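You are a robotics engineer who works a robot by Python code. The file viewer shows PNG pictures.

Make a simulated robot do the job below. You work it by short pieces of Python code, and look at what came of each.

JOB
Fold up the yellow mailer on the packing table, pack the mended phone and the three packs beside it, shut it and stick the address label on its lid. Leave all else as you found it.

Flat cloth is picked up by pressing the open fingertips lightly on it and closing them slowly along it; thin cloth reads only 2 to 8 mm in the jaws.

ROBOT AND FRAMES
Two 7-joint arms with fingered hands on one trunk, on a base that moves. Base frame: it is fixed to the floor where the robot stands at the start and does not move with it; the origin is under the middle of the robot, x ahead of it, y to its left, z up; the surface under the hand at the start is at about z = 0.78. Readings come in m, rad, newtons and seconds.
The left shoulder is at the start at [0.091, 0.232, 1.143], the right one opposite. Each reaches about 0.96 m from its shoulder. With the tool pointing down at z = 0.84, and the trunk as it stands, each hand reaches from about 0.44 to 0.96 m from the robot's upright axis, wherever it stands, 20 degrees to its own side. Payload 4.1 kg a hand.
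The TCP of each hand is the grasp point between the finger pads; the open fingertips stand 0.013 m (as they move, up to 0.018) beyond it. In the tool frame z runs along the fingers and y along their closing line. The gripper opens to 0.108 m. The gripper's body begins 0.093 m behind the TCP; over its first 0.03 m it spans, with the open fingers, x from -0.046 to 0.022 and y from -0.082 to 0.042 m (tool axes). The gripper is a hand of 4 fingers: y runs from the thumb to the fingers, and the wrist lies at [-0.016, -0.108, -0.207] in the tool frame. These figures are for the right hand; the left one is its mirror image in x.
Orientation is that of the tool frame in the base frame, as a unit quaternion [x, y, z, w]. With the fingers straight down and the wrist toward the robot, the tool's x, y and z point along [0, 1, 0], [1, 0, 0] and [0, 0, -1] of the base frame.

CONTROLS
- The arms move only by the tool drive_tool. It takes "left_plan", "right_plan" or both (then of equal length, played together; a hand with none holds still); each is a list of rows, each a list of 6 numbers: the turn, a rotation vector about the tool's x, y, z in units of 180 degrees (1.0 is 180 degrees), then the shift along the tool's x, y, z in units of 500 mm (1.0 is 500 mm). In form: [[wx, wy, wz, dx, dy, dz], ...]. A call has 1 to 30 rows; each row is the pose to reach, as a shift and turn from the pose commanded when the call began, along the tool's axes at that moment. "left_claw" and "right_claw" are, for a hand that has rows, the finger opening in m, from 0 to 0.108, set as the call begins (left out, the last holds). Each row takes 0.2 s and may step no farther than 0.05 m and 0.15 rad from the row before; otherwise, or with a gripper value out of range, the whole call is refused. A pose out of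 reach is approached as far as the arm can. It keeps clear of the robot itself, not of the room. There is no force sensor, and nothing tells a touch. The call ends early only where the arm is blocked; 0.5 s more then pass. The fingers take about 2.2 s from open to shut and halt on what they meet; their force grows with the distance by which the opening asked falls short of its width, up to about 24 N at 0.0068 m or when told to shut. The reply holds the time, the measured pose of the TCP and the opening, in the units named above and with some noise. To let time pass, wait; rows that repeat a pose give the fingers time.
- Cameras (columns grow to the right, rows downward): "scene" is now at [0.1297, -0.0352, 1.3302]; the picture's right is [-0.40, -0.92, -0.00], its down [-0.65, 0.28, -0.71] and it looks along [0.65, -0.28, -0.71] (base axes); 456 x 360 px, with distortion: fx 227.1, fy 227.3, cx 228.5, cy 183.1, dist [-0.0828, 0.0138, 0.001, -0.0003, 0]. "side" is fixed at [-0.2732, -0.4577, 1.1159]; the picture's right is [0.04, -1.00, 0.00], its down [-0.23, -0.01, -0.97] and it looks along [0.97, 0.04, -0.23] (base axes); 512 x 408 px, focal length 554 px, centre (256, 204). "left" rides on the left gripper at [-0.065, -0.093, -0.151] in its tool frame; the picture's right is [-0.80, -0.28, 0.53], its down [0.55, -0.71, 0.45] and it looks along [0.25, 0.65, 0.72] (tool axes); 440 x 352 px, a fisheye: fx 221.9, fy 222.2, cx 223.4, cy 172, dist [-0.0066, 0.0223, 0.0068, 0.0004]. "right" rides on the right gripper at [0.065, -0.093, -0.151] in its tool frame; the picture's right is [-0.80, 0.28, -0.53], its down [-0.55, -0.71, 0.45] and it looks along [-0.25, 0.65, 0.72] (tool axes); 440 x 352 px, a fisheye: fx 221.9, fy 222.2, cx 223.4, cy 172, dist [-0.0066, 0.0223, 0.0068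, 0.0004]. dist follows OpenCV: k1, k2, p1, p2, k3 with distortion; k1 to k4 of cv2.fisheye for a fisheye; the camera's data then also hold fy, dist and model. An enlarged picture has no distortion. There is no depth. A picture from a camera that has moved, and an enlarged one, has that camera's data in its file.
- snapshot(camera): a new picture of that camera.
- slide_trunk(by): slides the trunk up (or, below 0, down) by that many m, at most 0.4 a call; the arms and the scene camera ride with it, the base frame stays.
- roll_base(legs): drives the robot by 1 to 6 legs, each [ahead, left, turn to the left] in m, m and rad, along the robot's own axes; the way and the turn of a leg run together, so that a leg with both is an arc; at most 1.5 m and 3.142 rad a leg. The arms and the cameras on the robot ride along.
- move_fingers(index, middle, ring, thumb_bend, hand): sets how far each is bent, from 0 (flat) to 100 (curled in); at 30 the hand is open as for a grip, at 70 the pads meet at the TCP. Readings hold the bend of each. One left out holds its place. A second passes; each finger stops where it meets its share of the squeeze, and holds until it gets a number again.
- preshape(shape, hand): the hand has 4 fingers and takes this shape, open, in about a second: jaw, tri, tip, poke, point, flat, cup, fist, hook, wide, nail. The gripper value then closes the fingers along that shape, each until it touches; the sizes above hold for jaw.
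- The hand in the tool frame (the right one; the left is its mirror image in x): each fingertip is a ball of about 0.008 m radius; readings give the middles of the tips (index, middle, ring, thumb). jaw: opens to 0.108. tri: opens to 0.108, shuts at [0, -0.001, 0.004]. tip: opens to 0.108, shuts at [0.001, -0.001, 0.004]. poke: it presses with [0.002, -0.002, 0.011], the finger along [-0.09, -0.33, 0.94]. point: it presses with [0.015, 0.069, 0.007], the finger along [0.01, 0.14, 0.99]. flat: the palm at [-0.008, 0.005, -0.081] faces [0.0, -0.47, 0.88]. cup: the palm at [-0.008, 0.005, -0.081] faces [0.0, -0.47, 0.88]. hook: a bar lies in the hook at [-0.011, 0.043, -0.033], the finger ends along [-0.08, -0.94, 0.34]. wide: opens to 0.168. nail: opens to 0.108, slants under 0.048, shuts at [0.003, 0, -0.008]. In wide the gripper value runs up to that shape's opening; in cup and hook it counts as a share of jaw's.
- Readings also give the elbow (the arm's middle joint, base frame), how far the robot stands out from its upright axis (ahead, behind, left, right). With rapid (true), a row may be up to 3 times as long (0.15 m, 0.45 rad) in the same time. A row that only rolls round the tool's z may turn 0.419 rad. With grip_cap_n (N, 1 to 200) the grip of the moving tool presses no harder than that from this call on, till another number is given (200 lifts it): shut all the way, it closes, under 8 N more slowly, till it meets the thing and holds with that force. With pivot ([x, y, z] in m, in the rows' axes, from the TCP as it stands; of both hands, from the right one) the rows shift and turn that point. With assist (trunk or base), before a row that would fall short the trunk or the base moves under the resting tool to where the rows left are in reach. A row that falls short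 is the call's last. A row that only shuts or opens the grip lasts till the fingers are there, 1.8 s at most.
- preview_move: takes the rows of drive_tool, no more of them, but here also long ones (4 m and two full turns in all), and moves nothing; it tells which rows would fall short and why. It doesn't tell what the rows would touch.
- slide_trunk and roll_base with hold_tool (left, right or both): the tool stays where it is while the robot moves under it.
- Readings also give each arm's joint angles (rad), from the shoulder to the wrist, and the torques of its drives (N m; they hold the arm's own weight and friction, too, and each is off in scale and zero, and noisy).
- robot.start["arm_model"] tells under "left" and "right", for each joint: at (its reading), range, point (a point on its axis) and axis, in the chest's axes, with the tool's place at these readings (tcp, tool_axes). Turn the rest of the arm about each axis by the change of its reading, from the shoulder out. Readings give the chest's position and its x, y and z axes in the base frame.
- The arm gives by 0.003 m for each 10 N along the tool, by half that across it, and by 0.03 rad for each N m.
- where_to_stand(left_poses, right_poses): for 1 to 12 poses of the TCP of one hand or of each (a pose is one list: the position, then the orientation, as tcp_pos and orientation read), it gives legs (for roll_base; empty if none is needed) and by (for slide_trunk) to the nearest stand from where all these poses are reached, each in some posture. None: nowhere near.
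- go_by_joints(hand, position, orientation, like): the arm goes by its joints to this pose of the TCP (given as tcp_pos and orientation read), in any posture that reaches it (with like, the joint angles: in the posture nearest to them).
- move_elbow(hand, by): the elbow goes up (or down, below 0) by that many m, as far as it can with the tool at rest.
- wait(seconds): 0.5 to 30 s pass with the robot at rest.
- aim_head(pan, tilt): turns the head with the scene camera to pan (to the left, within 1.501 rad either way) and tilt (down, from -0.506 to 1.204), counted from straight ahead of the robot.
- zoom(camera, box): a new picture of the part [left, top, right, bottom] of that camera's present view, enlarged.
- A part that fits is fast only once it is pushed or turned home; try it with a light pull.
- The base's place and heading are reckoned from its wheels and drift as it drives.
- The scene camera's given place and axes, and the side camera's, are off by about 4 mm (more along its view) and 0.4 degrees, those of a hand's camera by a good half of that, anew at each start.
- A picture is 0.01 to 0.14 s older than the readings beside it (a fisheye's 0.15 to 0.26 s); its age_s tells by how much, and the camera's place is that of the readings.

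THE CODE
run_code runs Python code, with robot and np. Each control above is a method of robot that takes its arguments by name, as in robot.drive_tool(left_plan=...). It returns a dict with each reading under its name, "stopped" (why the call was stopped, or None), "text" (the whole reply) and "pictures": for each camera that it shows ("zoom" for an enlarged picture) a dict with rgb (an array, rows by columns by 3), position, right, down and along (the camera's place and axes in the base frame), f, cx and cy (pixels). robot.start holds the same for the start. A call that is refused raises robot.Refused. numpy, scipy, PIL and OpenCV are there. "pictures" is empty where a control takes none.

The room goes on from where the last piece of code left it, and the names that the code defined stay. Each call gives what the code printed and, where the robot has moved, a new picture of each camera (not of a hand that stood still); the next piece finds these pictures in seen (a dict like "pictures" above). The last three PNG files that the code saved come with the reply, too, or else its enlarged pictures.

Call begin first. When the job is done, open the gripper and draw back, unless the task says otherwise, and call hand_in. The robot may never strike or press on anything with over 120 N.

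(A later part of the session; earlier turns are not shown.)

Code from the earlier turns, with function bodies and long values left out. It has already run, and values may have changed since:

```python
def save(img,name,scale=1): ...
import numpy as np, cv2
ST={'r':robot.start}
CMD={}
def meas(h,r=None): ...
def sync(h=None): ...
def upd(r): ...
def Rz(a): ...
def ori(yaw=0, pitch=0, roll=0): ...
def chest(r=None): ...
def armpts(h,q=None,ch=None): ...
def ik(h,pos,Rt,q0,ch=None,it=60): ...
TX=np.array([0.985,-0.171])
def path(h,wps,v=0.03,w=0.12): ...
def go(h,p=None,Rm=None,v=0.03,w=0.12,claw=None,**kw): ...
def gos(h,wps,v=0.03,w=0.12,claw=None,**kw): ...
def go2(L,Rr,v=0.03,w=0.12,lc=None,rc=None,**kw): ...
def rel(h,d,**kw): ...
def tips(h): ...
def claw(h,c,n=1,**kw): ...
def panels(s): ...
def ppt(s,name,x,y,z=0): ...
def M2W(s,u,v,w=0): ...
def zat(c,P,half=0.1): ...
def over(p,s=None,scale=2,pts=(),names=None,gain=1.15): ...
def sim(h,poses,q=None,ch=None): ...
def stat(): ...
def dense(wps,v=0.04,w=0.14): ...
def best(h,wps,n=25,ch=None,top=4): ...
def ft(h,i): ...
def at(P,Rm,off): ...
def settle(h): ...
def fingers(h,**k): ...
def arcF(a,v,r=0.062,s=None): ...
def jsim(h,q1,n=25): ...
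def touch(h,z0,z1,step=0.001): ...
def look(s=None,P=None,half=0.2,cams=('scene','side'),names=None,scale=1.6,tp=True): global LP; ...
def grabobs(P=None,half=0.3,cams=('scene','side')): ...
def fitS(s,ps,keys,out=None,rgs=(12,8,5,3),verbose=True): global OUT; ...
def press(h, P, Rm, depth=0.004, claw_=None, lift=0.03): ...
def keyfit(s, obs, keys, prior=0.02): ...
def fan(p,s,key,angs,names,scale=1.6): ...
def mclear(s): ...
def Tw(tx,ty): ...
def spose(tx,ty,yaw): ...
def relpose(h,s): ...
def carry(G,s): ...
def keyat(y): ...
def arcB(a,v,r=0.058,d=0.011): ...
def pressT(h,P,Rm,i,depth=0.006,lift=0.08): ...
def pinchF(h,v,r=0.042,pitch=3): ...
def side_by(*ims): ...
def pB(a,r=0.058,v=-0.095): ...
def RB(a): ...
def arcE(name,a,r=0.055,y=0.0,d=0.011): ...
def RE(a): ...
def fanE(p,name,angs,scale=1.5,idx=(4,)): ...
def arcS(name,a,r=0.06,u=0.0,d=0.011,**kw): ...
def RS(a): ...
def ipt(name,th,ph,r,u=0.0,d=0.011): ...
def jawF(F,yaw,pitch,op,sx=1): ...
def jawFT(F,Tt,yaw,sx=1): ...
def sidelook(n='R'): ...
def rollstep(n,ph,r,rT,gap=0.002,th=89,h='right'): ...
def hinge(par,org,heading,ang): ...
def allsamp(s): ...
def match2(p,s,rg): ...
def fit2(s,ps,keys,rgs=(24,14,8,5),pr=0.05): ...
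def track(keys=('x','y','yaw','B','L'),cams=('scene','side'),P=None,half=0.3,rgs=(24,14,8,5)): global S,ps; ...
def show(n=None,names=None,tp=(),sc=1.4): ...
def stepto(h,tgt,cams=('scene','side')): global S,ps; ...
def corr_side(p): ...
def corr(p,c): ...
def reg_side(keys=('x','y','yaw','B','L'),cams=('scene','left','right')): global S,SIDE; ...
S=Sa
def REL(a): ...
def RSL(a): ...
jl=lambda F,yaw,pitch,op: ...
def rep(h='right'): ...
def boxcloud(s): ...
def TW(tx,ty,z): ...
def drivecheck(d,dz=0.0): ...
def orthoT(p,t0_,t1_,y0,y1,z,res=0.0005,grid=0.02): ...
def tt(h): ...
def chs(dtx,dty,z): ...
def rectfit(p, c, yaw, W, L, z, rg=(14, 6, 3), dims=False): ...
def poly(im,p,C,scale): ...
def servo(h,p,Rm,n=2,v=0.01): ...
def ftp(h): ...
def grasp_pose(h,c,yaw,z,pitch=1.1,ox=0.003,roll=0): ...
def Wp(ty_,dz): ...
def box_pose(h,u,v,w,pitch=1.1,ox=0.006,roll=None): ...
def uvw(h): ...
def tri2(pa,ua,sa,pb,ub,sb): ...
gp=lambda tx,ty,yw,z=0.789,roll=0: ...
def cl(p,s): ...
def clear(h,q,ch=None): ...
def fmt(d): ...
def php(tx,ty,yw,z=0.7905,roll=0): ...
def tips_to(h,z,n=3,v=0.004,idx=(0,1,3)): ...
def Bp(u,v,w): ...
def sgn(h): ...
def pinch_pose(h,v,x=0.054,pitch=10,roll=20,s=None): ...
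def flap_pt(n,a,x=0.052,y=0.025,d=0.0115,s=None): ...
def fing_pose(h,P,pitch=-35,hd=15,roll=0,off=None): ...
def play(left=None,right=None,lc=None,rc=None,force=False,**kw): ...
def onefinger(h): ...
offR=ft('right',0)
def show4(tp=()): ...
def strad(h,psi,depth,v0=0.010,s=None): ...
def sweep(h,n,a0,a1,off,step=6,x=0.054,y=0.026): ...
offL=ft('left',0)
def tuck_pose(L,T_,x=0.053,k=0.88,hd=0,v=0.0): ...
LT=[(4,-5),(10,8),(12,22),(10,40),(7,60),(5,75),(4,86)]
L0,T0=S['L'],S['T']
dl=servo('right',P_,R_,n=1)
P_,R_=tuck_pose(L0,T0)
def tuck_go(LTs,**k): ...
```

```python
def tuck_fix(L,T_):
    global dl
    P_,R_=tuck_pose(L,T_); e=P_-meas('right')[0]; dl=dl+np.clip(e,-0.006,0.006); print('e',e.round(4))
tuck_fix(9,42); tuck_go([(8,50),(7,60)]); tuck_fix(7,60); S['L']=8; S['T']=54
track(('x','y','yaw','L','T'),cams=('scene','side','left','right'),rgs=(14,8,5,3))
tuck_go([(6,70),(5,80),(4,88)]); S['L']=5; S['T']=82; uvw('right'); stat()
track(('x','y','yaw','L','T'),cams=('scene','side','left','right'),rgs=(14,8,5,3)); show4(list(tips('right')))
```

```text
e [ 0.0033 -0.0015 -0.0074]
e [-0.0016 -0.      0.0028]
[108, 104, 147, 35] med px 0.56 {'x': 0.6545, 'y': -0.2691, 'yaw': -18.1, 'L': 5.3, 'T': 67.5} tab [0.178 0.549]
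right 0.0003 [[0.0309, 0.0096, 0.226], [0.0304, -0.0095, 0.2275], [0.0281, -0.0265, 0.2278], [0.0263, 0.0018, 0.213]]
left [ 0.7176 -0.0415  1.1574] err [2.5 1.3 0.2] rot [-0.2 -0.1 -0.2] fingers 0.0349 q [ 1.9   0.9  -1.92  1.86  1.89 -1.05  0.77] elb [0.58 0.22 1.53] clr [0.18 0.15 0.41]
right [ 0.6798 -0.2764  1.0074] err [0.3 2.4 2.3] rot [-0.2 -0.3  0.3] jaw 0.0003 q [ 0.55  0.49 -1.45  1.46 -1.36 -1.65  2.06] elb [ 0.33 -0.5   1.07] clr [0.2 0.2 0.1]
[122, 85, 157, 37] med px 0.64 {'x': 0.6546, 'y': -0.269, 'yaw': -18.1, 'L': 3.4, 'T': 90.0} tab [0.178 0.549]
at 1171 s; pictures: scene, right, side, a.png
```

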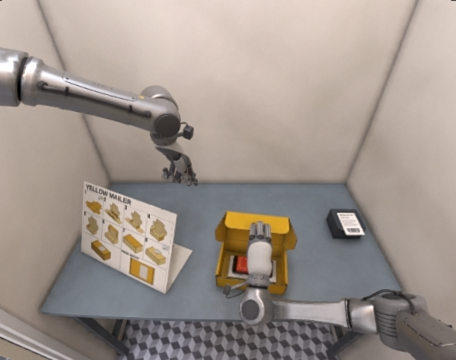

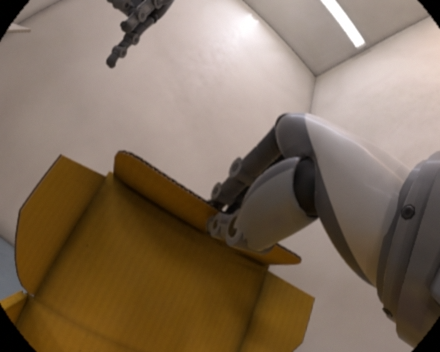

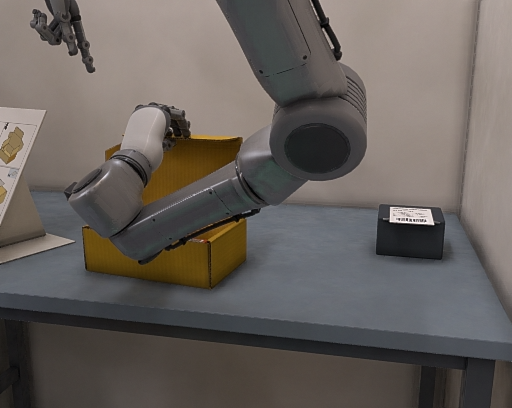

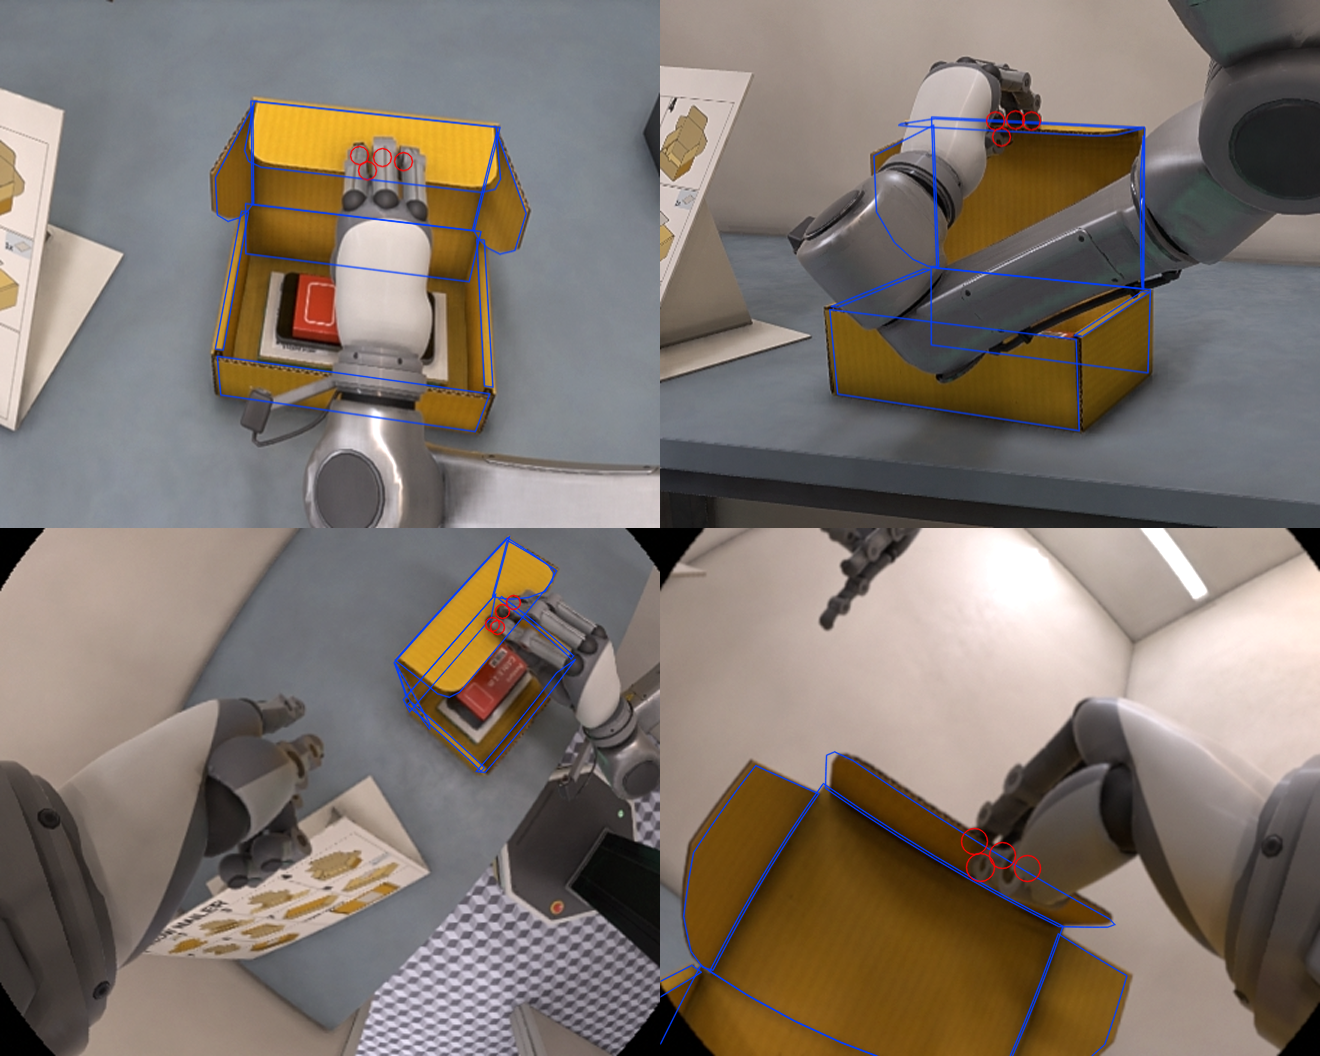

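```python
tuck_go([(5,78),(5,68),(5,58)]); claw('right',0.04,3)
P_,R_=tuck_pose(5,58,x=0.11); go('right',P_+dl,R_,v=0.012)
S['L']=5; S['T']=57
Pf,Rf=fing_pose('right',flap_pt('DR',55)+Rz(S['yaw'])@np.array([0,-0.04,0.11]),pitch=-30,off=offR)
wp=[(CMD['right'][0]+Rz(S['yaw'])@np.array([0,-0.06,0.05]),ori(S['yaw']+5,20)),(Pf,Rf)]
print(fmt(sim('right',path('right',wp)))); gos('right',wp,v=0.025,w=0.12)
upd(robot.preshape(shape='flat',hand='right')); fingers('right',middle=95,ring=95); upd(robot.wait(seconds=3)); sync(); stat()
track(('x','y','yaw','L','T','DR','DL'),cams=('scene','side','left','right'),rgs=(14,8,5,3)); show4()
```

```text
err 0.000 lim 0.022 wall 0.017 board 0.265 table 0.242 q6min 1.64 q [ 0.59  1.1  -0.51  2.28  1.25 -1.79  0.94]
Traceback (most recent call last):
  File "code189", line 6, in <module>
    print(fmt(sim('right',path('right',wp)))); gos('right',wp,v=0.025,w=0.12)
                                               ~~~^^^^^^^^^^^^^^^^^^^^^^^^^^^
  File "code174", line 5, in play
    if d['err']>0.003 or d['wall']<0.02 or d['board']<0.015 or d['table']<0.005 or np.abs(np.array(d['Q'])[:,5]).min()<0.3: raise RuntimeError('guard %s: %s'%(h,fmt(d)))
                                                                                                                            ^^^^^^^^^^^^^^^^^^^^^^^^^^^^^^^^^^^^^^^^^^^^^
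RuntimeError: guard right: err 0.000 lim 0.022 wall 0.017 board 0.265 table 0.242 q6min 1.64 q [ 0.59  1.1  -0.51  2.28  1.25 -1.79  0.94]
at 1177 s; pictures: scene, right, side
```

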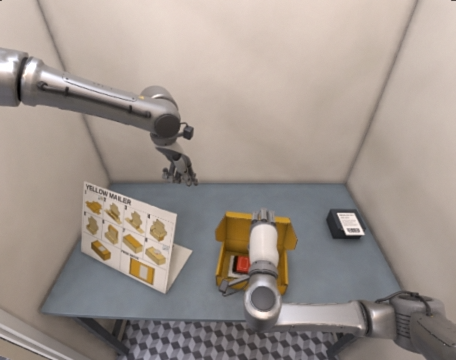

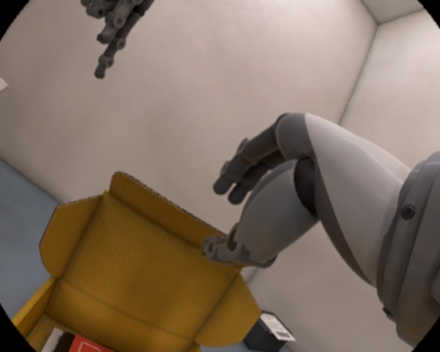

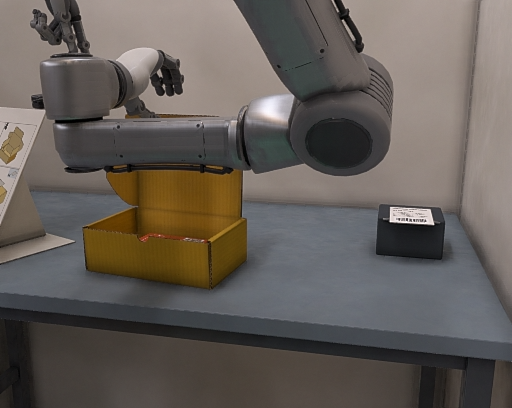

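```python
print(drivecheck(np.r_[-0.13*TX]))
rel('right',[0,0,0.02])
upd(robot.roll_base(legs=[[-0.13,0,0]])); sync(); stat()
wp=[(CMD['right'][0]+Rz(S['yaw'])@np.array([0.05,-0.08,0.05]),ori(S['yaw']+5,20)),(Pf,Rf)]
print(fmt(sim('right',path('right',wp)))); gos('right',wp,v=0.025,w=0.12)
upd(robot.preshape(shape='flat',hand='right')); fingers('right',middle=95,ring=95); upd(robot.wait(seconds=2)); sync()
Pl,Rl=fing_pose('left',flap_pt('DL',55)+Rz(S['yaw'])@np.array([0,0.0,0.11]),pitch=-33,hd=10,roll=10,off=offL)
gos('left',[(Pl+[0,0,0.04],Rl),(Pl,Rl)],v=0.025); stat()
S['T']=58; S['L']=4
reg_side()
track(('x','y','yaw','L','T','DR','DL'),cams=('scene','side','left','right'),rgs=(14,8,5,3)); show4()
```

```text
[[0.177 0.145 0.41 ]
 [0.171 0.249 0.227]]
left [ 0.5911 -0.0195  1.1582] err [0. 0. 0.] rot [0. 0. 0.] fingers 0.0349 q [ 1.9   0.9  -1.92  1.86  1.89 -1.05  0.77] elb [0.45 0.24 1.53] clr [0.18 0.16 0.41]
right [ 0.5132 -0.2449  1.0812] err [0. 0. 0.] rot [0. 0. 0.] jaw 0.0398 q [ 0.54  0.56 -1.34  2.05 -0.96 -1.66  1.57] elb [ 0.19 -0.5   1.08] clr [0.17 0.34 0.29]
err 0.000 lim 0.150 wall 0.054 board 0.330 table 0.305 q6min 1.59 q [ 0.88  0.98 -0.72  1.83  1.24 -1.7   0.75]
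left [ 0.6625 -0.0815  1.0993] err [-1.6  0.5 -0.9] rot [0.1 0.1 0.2] fingers 0.0349 q [ 1.7   0.72 -1.8   1.46  2.   -1.    0.6 ] elb [0.49 0.19 1.46] clr [0.22 0.1  0.35]
right [ 0.5362 -0.4647  1.0971] err [-0.1  0.   0.1] rot [0. 0. 0.] fingers 0.0357 q [ 0.88  0.97 -0.71  1.84  1.23 -1.72  0.75] elb [ 0.24 -0.62  1.26] clr [0.07 0.33 0.36]
[159, 169, 168] med px 0.37 {'x': 0.6547, 'y': -0.2706, 'yaw': -18.5, 'B': 85.2, 'L': 4.2} tab [0.179 0.548]
[169] med px 0.59 {'x': 0.6551, 'y': -0.2694, 'yaw': -17.7} tab [0.179 0.549]
side shift at box [-0.0004 -0.0012 -0.7644]
[154, 149, 164, 170] med px 0.38 {'x': 0.6548, 'y': -0.2708, 'yaw': -18.5, 'L': 4.2, 'T': 57.9, 'DR': 70.5, 'DL': 69.9} tab [0.179 0.548]
at 1190 s; pictures: scene, right, left, side, a.png
```

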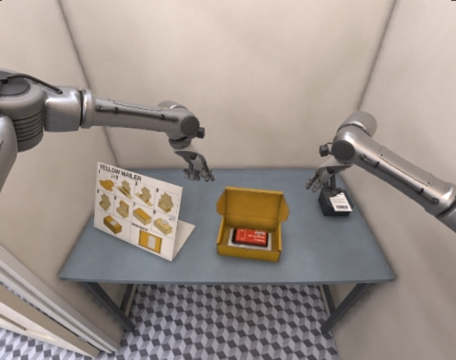

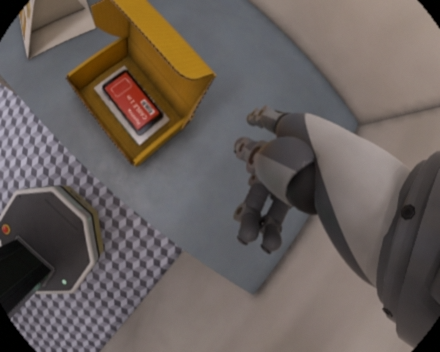

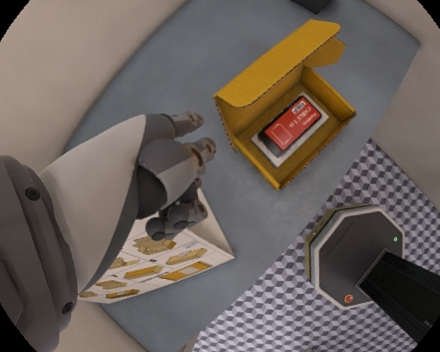

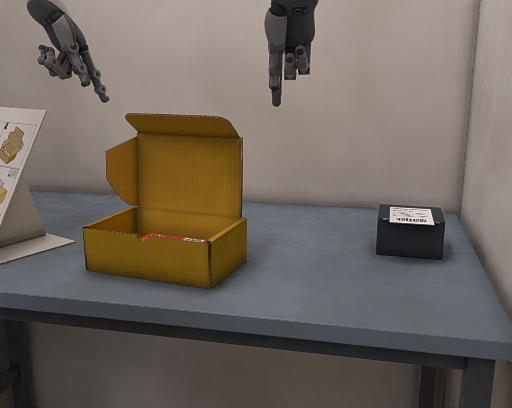

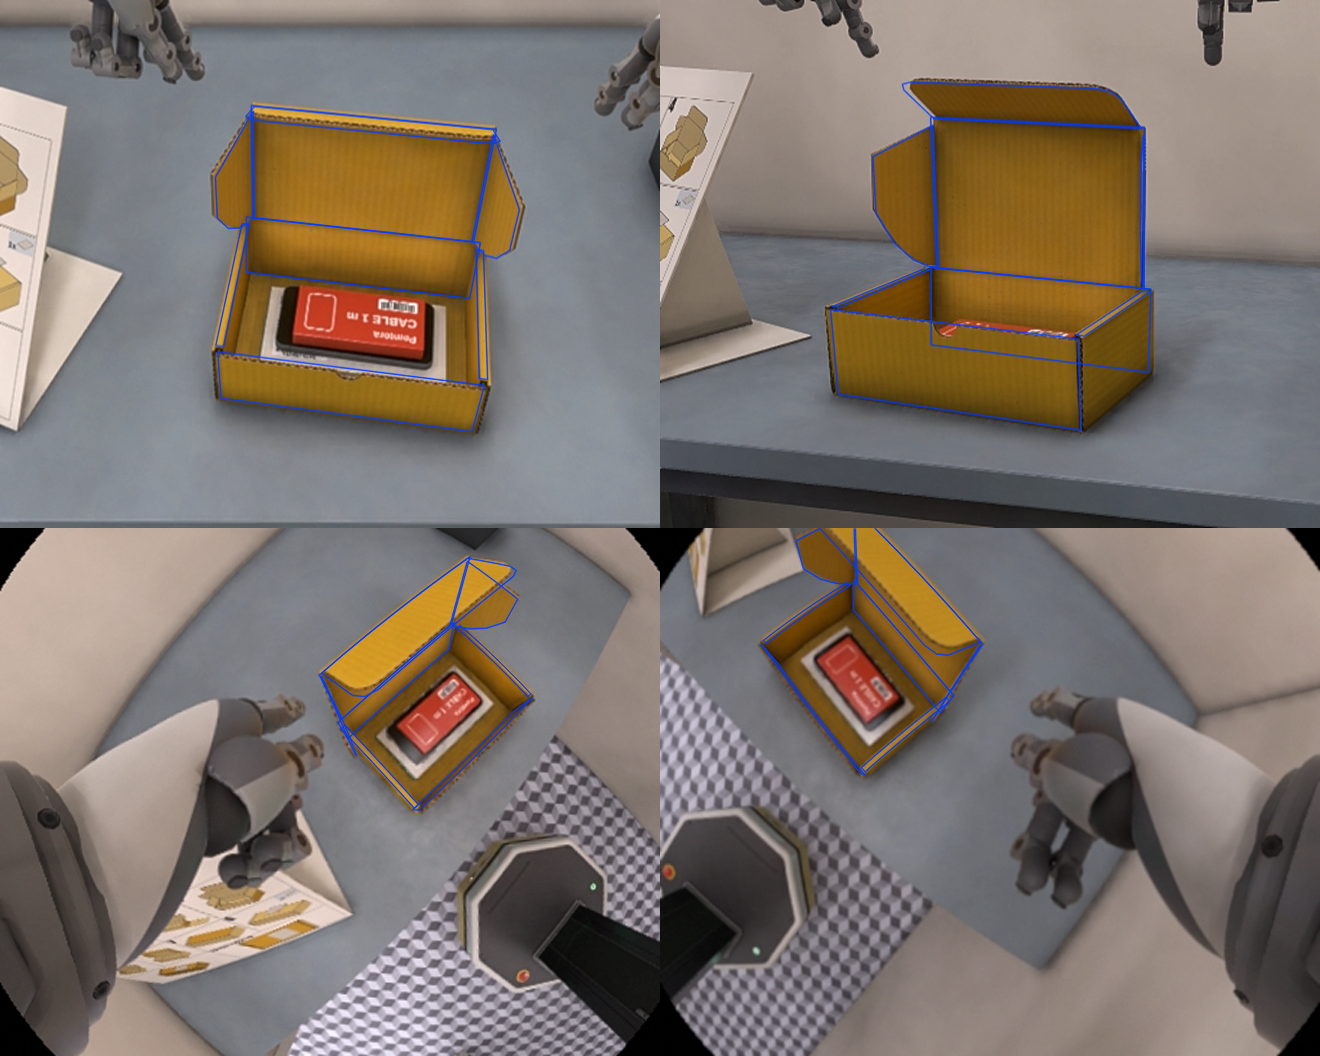

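```python
OFF={'left':ft('left',0),'right':ft('right',0)}; print(OFF); NM={'left':'DL','right':'DR'}
DLT={'left':np.zeros(3),'right':np.zeros(3)}
def sq_pose(h,L,a,x=0.046,y=0.024,d=0.0105):
    s=dict(S); s['L']=L
    P_,R_=fing_pose(h,flap_pt(NM[h],a,x=x,y=y,d=d,s=s),pitch=-33,hd=10,roll=11,off=OFF[h]); return P_,R_
def sq_go(LA,v=0.008,**k):
    W={h:[(sq_pose(h,*a_,**k)[0]+DLT[h],sq_pose(h,*a_,**k)[1]) for a_ in LA] for h in DLT}
    return go2(W['left'],W['right'],v=v)
def sq_fix(L,a,**k):
    for h in DLT:
        P_,R_=sq_pose(h,L,a,**k); e=(P_+R_@OFF[h])-tips(h)[0]; DLT[h]=DLT[h]+np.clip(e,-0.004,0.004); print(h,'tip err',(Rz(-S['yaw'])@e).round(4))
L0=S['L']
for h in DLT: print(h,fmt(sim(h,path(h,[sq_pose(h,L0,55),sq_pose(h,L0,96),sq_pose(h,30,96),sq_pose(h,60,96)]))))
go2([(sq_pose('left',L0,52)[0]+[0,0,0.07],sq_pose('left',L0,52)[1]),sq_pose('left',L0,52)],[(sq_pose('right',L0,52)[0]+[0,0,0.07],sq_pose('right',L0,52)[1]),sq_pose('right',L0,52)],v=0.015)
sq_fix(L0,52); sq_go([(L0,a_) for a_ in (60,70,80,88,96)]); uvw('left'); uvw('right')
S['DL']=S['DR']=94
track(('x','y','yaw','L','T','DR','DL'),cams=('scene','side','left','right'),rgs=(8,5,3)); show4([tips('left')[0],tips('right')[0]]); stat()
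```

```text
{'left': array([-0.0121,  0.1033, -0.0256]), 'right': array([ 0.0117,  0.1039, -0.0268])}
left err 0.000 lim 0.563 wall 0.229 board 0.036 table 0.157 q6min 0.64 q [ 1.49  0.58 -2.    1.54  1.71 -0.64  0.84]
right err 0.000 lim 0.346 wall 0.073 board 0.245 table 0.157 q6min 1.41 q [ 0.59  0.79 -0.81  1.8   1.04 -1.41  0.86]
left tip err [-0.0007 -0.0017 -0.0017]
right tip err [ 0.0003  0.0005 -0.0015]
left 0.0351 [[0.0342, 0.1139, 0.1714], [-0.0387, 0.1648, 0.2518], [-0.0349, 0.1811, 0.2555], [-0.0034, 0.1235, 0.2027]]
right 0.0358 [[0.0357, -0.1133, 0.171], [-0.0405, -0.1642, 0.25], [-0.0365, -0.179, 0.2535], [-0.0046, -0.1227, 0.2015]]
[143, 140, 51, 99] med px 0.45 {'x': 0.6548, 'y': -0.2707, 'yaw': -18.3, 'L': 5.8, 'T': 57.7, 'DR': 95.3, 'DL': 94.0} tab [0.179 0.548]
left [ 0.6438 -0.1114  0.988 ] err [0.2 1.6 1.5] rot [0.3 0.1 0.1] fingers 0.0351 q [ 1.58  0.58 -1.88  1.4   1.91 -0.83  0.65] elb [0.5  0.16 1.4 ] clr [0.26 0.06 0.24]
right [ 0.5492 -0.3904  0.9862] err [-1.2  0.6  0.1] rot [-0.1 -0.2 -0.2] fingers 0.0358 q [ 0.75  0.8  -0.74  1.71  1.16 -1.52  0.82] elb [ 0.24 -0.58  1.19] clr [0.1  0.27 0.24]
at 1194 s; pictures: scene, right, left, side, a.png
```

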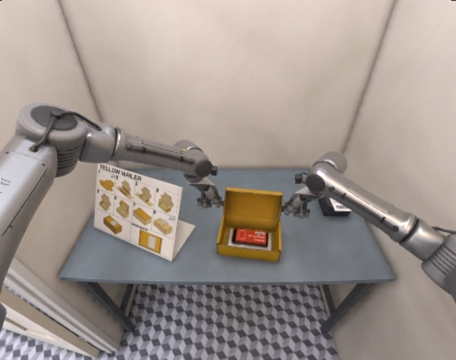

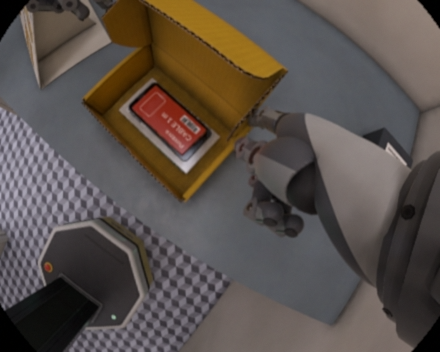

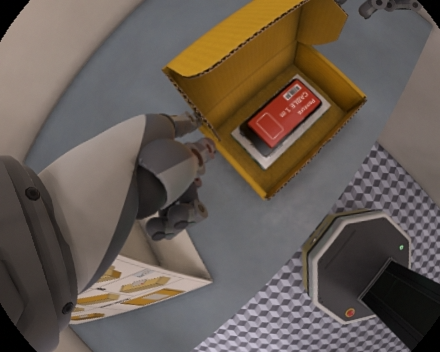

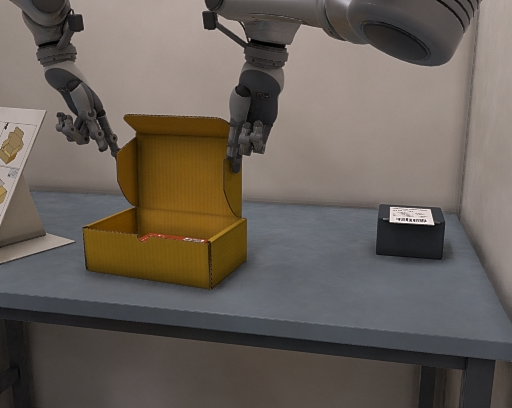

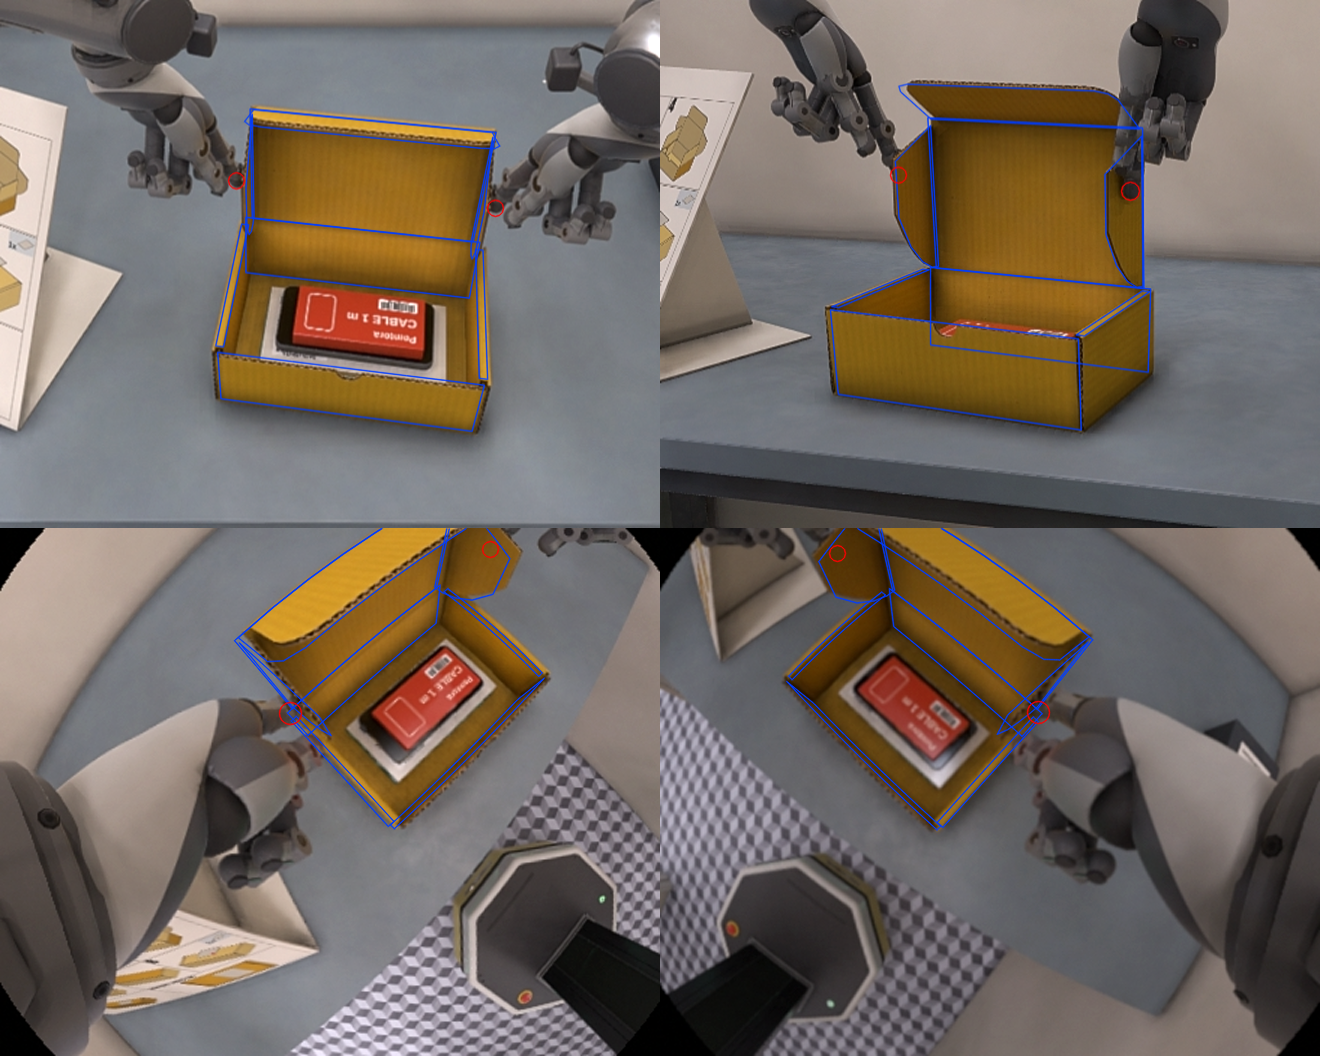

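```python
sq_go([(L0,98)]+[(L_,98) for L_ in (10,16,22,27,32)],v=0.005); sq_fix(32,98)
S['L']=31
track(('x','y','yaw','L','T','DR','DL'),cams=('scene','side','left','right'),rgs=(14,8,5,3)); show4([tips('left')[0],tips('right')[0]])
zl=zat('left',M2W(S,0.03,0.105,0.09),0.07); zr=zat('right',M2W(S,0.03,-0.105,0.09),0.07); save(side_by(over(zl,None,1.5,gain=1.7),over(zr,None,1.5,gain=1.7)),'b.png')
```

```text
left tip err [0.0031 0.0006 0.001 ]
right tip err [-0.0004 -0.0014 -0.0001]
[80, 112, 93, 88] med px 0.40 {'x': 0.6545, 'y': -0.2714, 'yaw': -18.6, 'L': 10.5, 'T': 54.4, 'DR': 112.1, 'DL': 85.3} tab [0.178 0.547]
at 1198 s; pictures: scene, right, left, side, a.png, b.png
```

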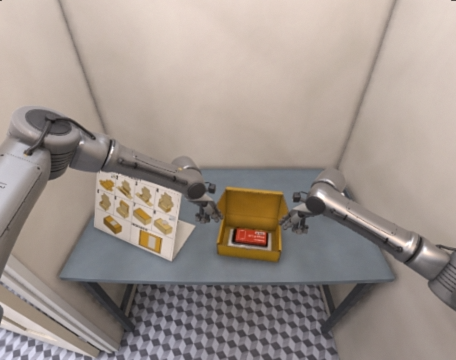

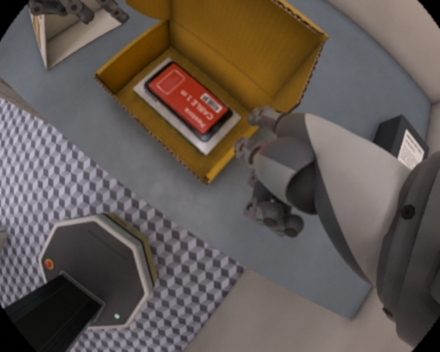

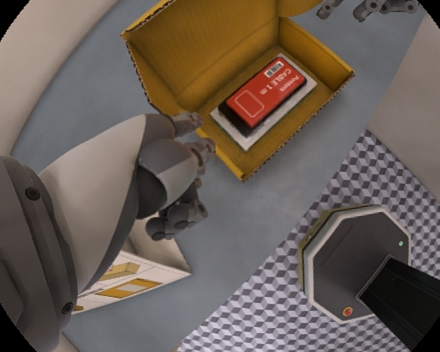

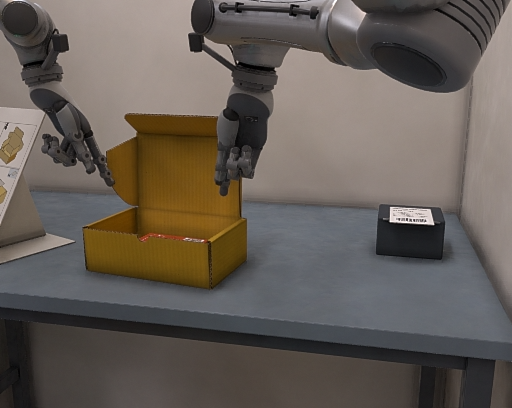

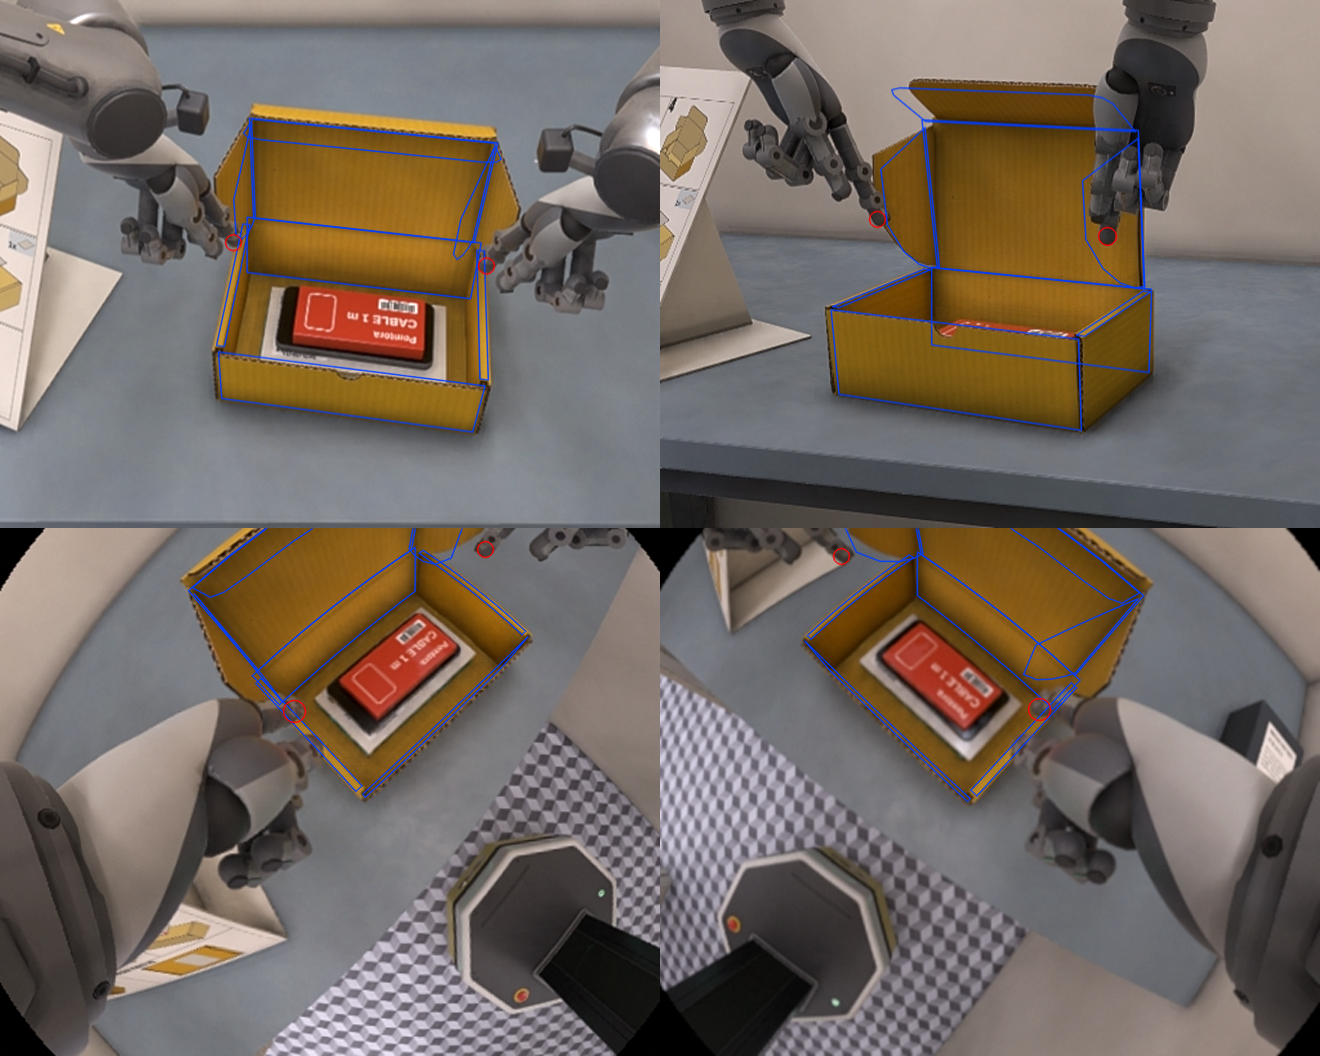

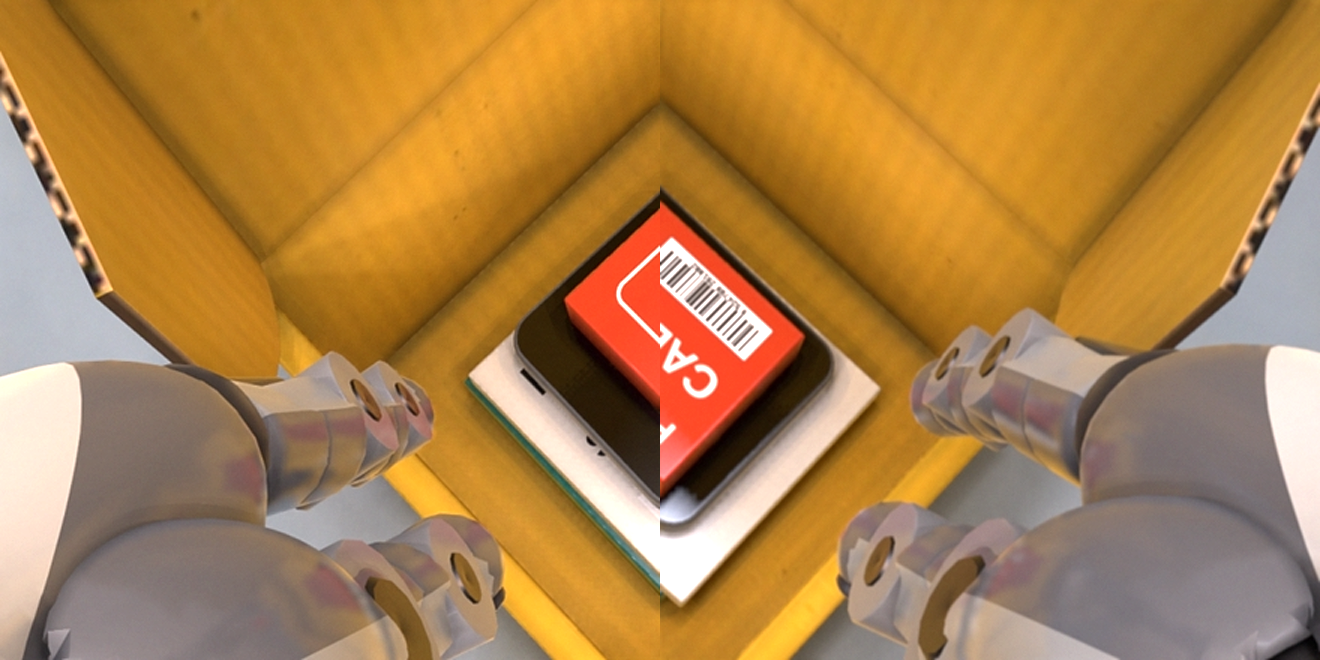

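```python
S.update(L=4.5,T=58,DL=71,DR=71)
Rq=Rz(S['yaw'])
go2([(CMD['left'][0]+Rq@[0,0.025,0.05],None),(sq_pose('left',4.5,52)[0]+[0,0,0.0],None)],[(CMD['right'][0]+Rq@[0,-0.04,0.03],None),(CMD['right'][0]+Rq@[0.02,-0.09,0.14],None)],v=0.015)
upd(robot.preshape(shape='tip',hand='right')); claw('right',0.044,4); claw('right',0.044,6); sync('right'); ftp('right'); FTc=np.array(ST['r']['right_fingertips'])
track(('x','y','yaw','B','L','T','DR','DL'),cams=('scene','side','left','right'),rgs=(10,5,3)); show4()
def corner_pose(L,a=96,lean=40,dl_=0.108,vi=-0.083,back=0.0):
    s=dict(S); s['L']=L; M=panels(s)['L'][0]; ex,ey,ez=M[:3,0],M[:3,1],M[:3,2]
    Pt=flap_pt('DR',a,x=0.042,y=dl_-0.0725,d=0.0105,s=s); Pi=ppt(s,'L',dl_+0.006,vi,-0.011-back)
    y=(Pi-Pt)/np.linalg.norm(Pi-Pt); dn=-ex-(-ex@y)*y; dn/=np.linalg.norm(dn); inw=np.cross(y,dn); inw*=np.sign(inw@ey)
    z=dn*np.cos(np.radians(lean))+inw*np.sin(np.radians(lean)); Rw_=np.c_[np.cross(y,z),y,z]
    yt=FTc[0]-FTc[3]; dist=np.linalg.norm(yt); yt/=dist; zt=np.array([0,0,1.])-yt[2]*yt; zt/=np.linalg.norm(zt); Rt_=np.c_[np.cross(yt,zt),yt,zt]
    Rm=Rw_@Rt_.T; corner_pose.d=(np.linalg.norm(Pi-Pt),dist)
    return Pt-Rm@FTc[3],Rm
wp=[corner_pose(L_) for L_ in (S['L'],20,40,58)]; print(corner_pose.d)
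print(fmt(sim('right',path('right',wp))))
```

```text
0.0431 [[0.0004, 0.03, 0.0042], [-0.0103, -0.0043, -0.0508], [-0.0265, -0.0081, -0.0603], [-0.0027, -0.0312, 0.0023]]
[155, 154, 108, 184] med px 0.42 {'x': 0.6603, 'y': -0.2722, 'yaw': -21.2, 'B': 87.5, 'L': -1.7, 'T': 59.0, 'DR': 73.4, 'DL': 70.4} tab [0.184 0.547]
(np.float64(0.060297412214590965), np.float64(0.06130791139812218))
err 0.000 lim 0.465 wall 0.047 board 0.222 table 0.109 q6min 0.19 q [ 0.39  0.81 -1.    1.62  1.26  0.38 -0.37]
at 1205 s; pictures: scene, right, left, side, a.png
```

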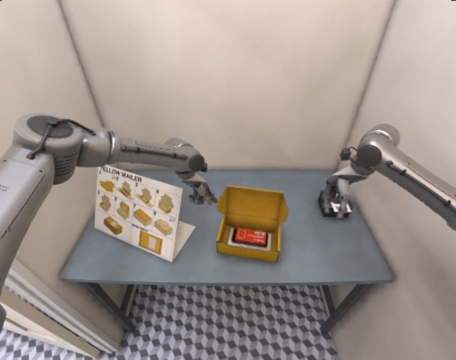

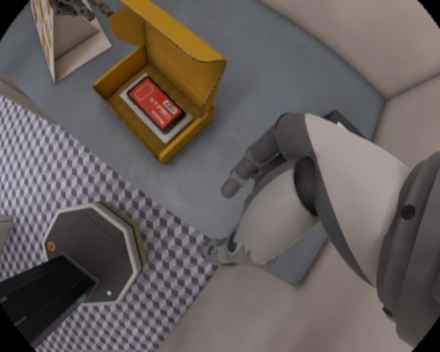

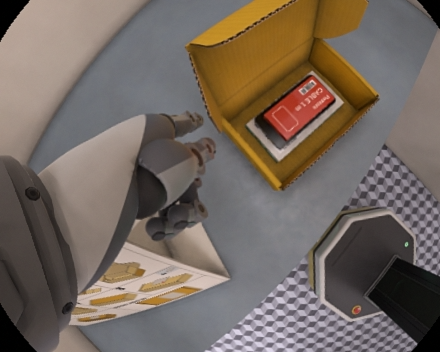

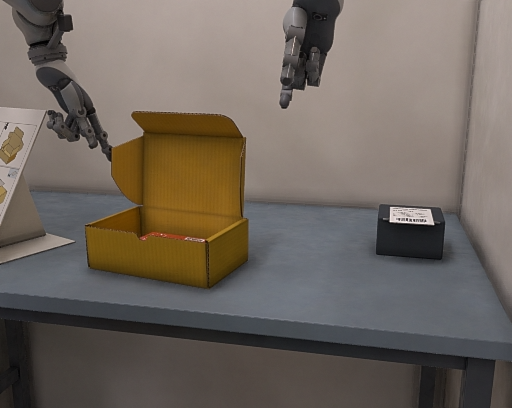

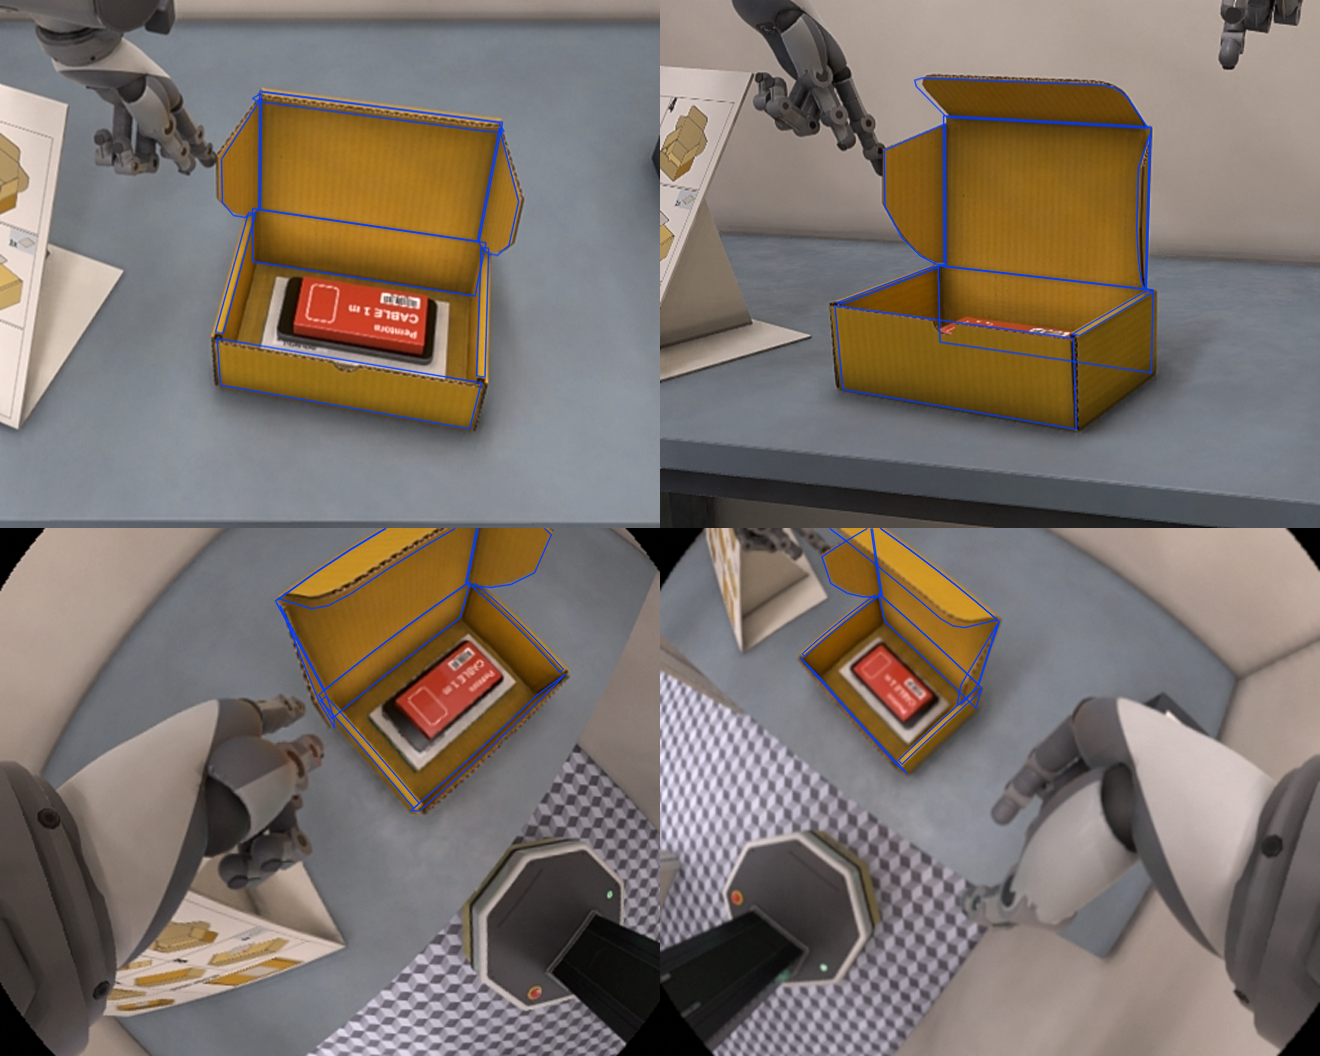

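```python
S['B']=86.0; S['L']=0.5
q0=np.array(ST['r']['right_joint angles']); print(q0)
for lean in (40,30,22):
    wp=[corner_pose(L_,lean=lean) for L_ in (0,20,40,56)]
    print('lean',lean,fmt(sim('right',path('right',wp))))
    for qs in ([0.6,0.5,-0.2,1.7,1.0,-1.7,0.3],):
        q,e=ik('right',*CMD['right'],qs); print('  low elbow',armpts('right',q)[3].round(2),fmt(sim('right',path('right',wp),q)))
print(fmt(sim('left',path('left',[sq_pose('left',L_,97) for L_ in (0,20,40,56)]))))
```

```text
[ 0.735  1.038 -0.571  1.876  1.382 -1.635  0.787]
lean 40 err 0.000 lim 0.465 wall 0.047 board 0.222 table 0.122 q6min 0.12 q [ 0.17  0.53 -0.34  1.64  1.8  -0.3  -1.15]
  low elbow [ 0.21 -0.57  1.16] err 0.000 lim 0.123 wall 0.117 board 0.222 table 0.123 q6min 0.57 q [ 0.12  0.3  -0.08  1.64  1.52 -0.57 -1.09]
lean 30 err 0.000 lim 0.459 wall 0.048 board 0.239 table 0.127 q6min 0.04 q [ 0.13  0.48 -0.52  1.62  0.48  0.04 -0.03]
  low elbow [ 0.21 -0.57  1.16] err 0.000 lim 0.121 wall 0.117 board 0.239 table 0.127 q6min 0.08 q [ 0.11  0.46 -0.44  1.69  0.99 -0.08 -0.55]
lean 22 err 0.000 lim 0.454 wall 0.048 board 0.253 table 0.129 q6min 0.04 q [ 0.06  0.31 -0.41  1.57  0.02  0.04  0.17]
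  low elbow [ 0.21 -0.57  1.16] err 0.000 lim 0.119 wall 0.117 board 0.252 table 0.129 q6min 0.04 q [ 0.06  0.31 -0.39  1.65  0.41 -0.04 -0.22]
err 0.000 lim 0.608 wall 0.245 board 0.058 table 0.163 q6min 0.69 q [ 1.47  0.57 -1.96  1.47  1.77 -0.69  0.71]
at 1205 s; pictures: none, as the robot has not moved
```

```python
def corner2(L,a=96,lean=38,d_=0.116,back=0.0,out=0.0):
    Rm=corner_pose(5+0.4*L,a=a,lean=lean)[1]; s=dict(S); s['L']=L
    Pi=ppt(s,'L',d_,-0.083-out,-0.011-back); Pt=Pi+Rm@(FTc[3]-FTc[0])
    s['DR']=a; M=panels(s)['DR'][0]; corner2.t=(Pt-M[:3,3])@M[:3,:3]
    return Pi-Rm@FTc[0],Rm
for L_ in (0,20,40,56): corner2(L_); print(L_,corner2.t.round(4))
wp=[corner2(L_) for L_ in (0,20,40,56)]
print(fmt(sim('right',path('right',wp))))
q,e=ik('right',*CMD['right'],[0.6,0.5,-0.2,1.7,1.0,-1.7,0.3]); print(fmt(sim('right',path('right',wp),q)))
```

```text
0 [ 0.0421  0.0328 -0.011 ]
20 [ 0.0432  0.0439 -0.0111]
40 [ 0.0419  0.055  -0.011 ]
56 [ 0.0393  0.0636 -0.0107]
err 0.000 lim 0.471 wall 0.046 board 0.229 table 0.192 q6min 0.50 q [ 0.24  0.6  -0.46  1.73  0.99 -0.5   0.08]
err 0.000 lim 0.129 wall 0.116 board 0.229 table 0.192 q6min 0.81 q [ 0.19  0.32 -0.13  1.73  0.99 -0.81 -0.2 ]
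at 1205 s; pictures: none, as the robot has not moved
```

```python
def corner2(L,a=97,lean=38,back=0.0,out=0.0):
    Rm=corner_pose(4+0.5*L,a=a,lean=lean)[1]; s=dict(S); s['L']=L; d_=np.interp(L,[0,56],[0.109,0.094])
    Pi=ppt(s,'L',d_,-0.083-out,-0.011-back); Pt=Pi+Rm@(FTc[3]-FTc[0])
    s['DR']=a; M=panels(s)['DR'][0]; corner2.t=(Pt-M[:3,3])@M[:3,:3]
    return Pi-Rm@FTc[0],Rm
for L_ in (0,20,40,56): corner2(L_); print(L_,corner2.t.round(4))
L0=S['L']; Rq=Rz(S['yaw'])
P_,R_=corner2(L0,back=0.005,out=0.06)
gos('right',[(P_+[0,0,0.05],R_),(P_,R_)],v=0.02); upd(robot.move_elbow(hand='right',by=-0.05)); sync('right'); stat()
DLT['right']=servo('right',*corner2(L0,back=0.005,out=0.035))
P_,R_=sq_pose('left',L0,55); DLT['left']=servo('left',P_,R_)
def both(Lv,v=0.006):
    Ls=[];Rs=[]
    for L_,a_,out,back in Lv:
        P_,R_=sq_pose('left',L_,a_,x=0.044); Ls.append((P_+DLT['left'],R_))
        P_,R_=corner2(L_,out=out,back=back); Rs.append((P_+DLT['right'],R_))
    return go2(Ls,Rs,v=v,w=0.06)
both([(L0,70,0.021,0.004),(L0,84,0.010,0.003),(L0,98,0,0.001)]); uvw('left'); uvw('right')
S['DL']=S['DR']=95
track(('x','y','yaw','L','T','DR','DL'),cams=('scene','side','left','right'),rgs=(8,5,3)); show4([tips('left')[0],tips('right')[0],tips('right')[3]]); stat()
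```

```text
0 [ 0.0425  0.0267 -0.0112]
20 [ 0.0434  0.0306 -0.0113]
40 [ 0.0427  0.0346 -0.0112]
56 [ 0.0409  0.0376 -0.011 ]
left [ 0.6689 -0.086   0.9898] err [-0.4  1.4  2. ] rot [ 0.2  0.1 -0.2] fingers 0.0348 q [ 1.52  0.6  -1.83  1.31  1.93 -0.88  0.54] elb [0.5  0.17 1.38] clr [0.24 0.03 0.24]
right [ 0.6732 -0.4472  0.9665] err [0. 0. 0.] rot [0. 0. 0.] tip 0.0433 q [ 0.58  0.4   0.05  1.25  1.12 -1.22 -0.08] elb [ 0.24 -0.48  1.09] clr [0.16 0.19 0.22]
left 0.0349 [[0.04, 0.1134, 0.1733], [-0.0331, 0.1643, 0.2537], [-0.0293, 0.1806, 0.2574], [0.0023, 0.1231, 0.2046]]
right 0.0459 [[0.0974, -0.0838, 0.1834], [0.0818, -0.1385, 0.2163], [0.0867, -0.1568, 0.2133], [0.0442, -0.1134, 0.1768]]
[151, 141, 80, 129] med px 0.60 {'x': 0.66, 'y': -0.2728, 'yaw': -21.3, 'L': 1.0, 'T': 58.8, 'DR': 96.7, 'DL': 93.2} tab [0.184 0.547]
left [ 0.662  -0.1151  0.99  ] err [-0.6  2.6  0.6] rot [0.2 0.2 0.4] fingers 0.0349 q [ 1.52  0.54 -1.8   1.27  1.92 -0.91  0.53] elb [0.5  0.15 1.38] clr [0.26 0.07 0.24]
right [ 0.6909 -0.3909  0.9675] err [ 0.1 -0.4  0.3] rot [ 0.1 -0.3  0.3] tip 0.0459 q [ 0.59  0.31  0.02  1.29  1.02 -1.19 -0.01] elb [ 0.24 -0.45  1.08] clr [0.22 0.23 0.22]
at 1215 s; pictures: scene, right, left, side, a.png
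```

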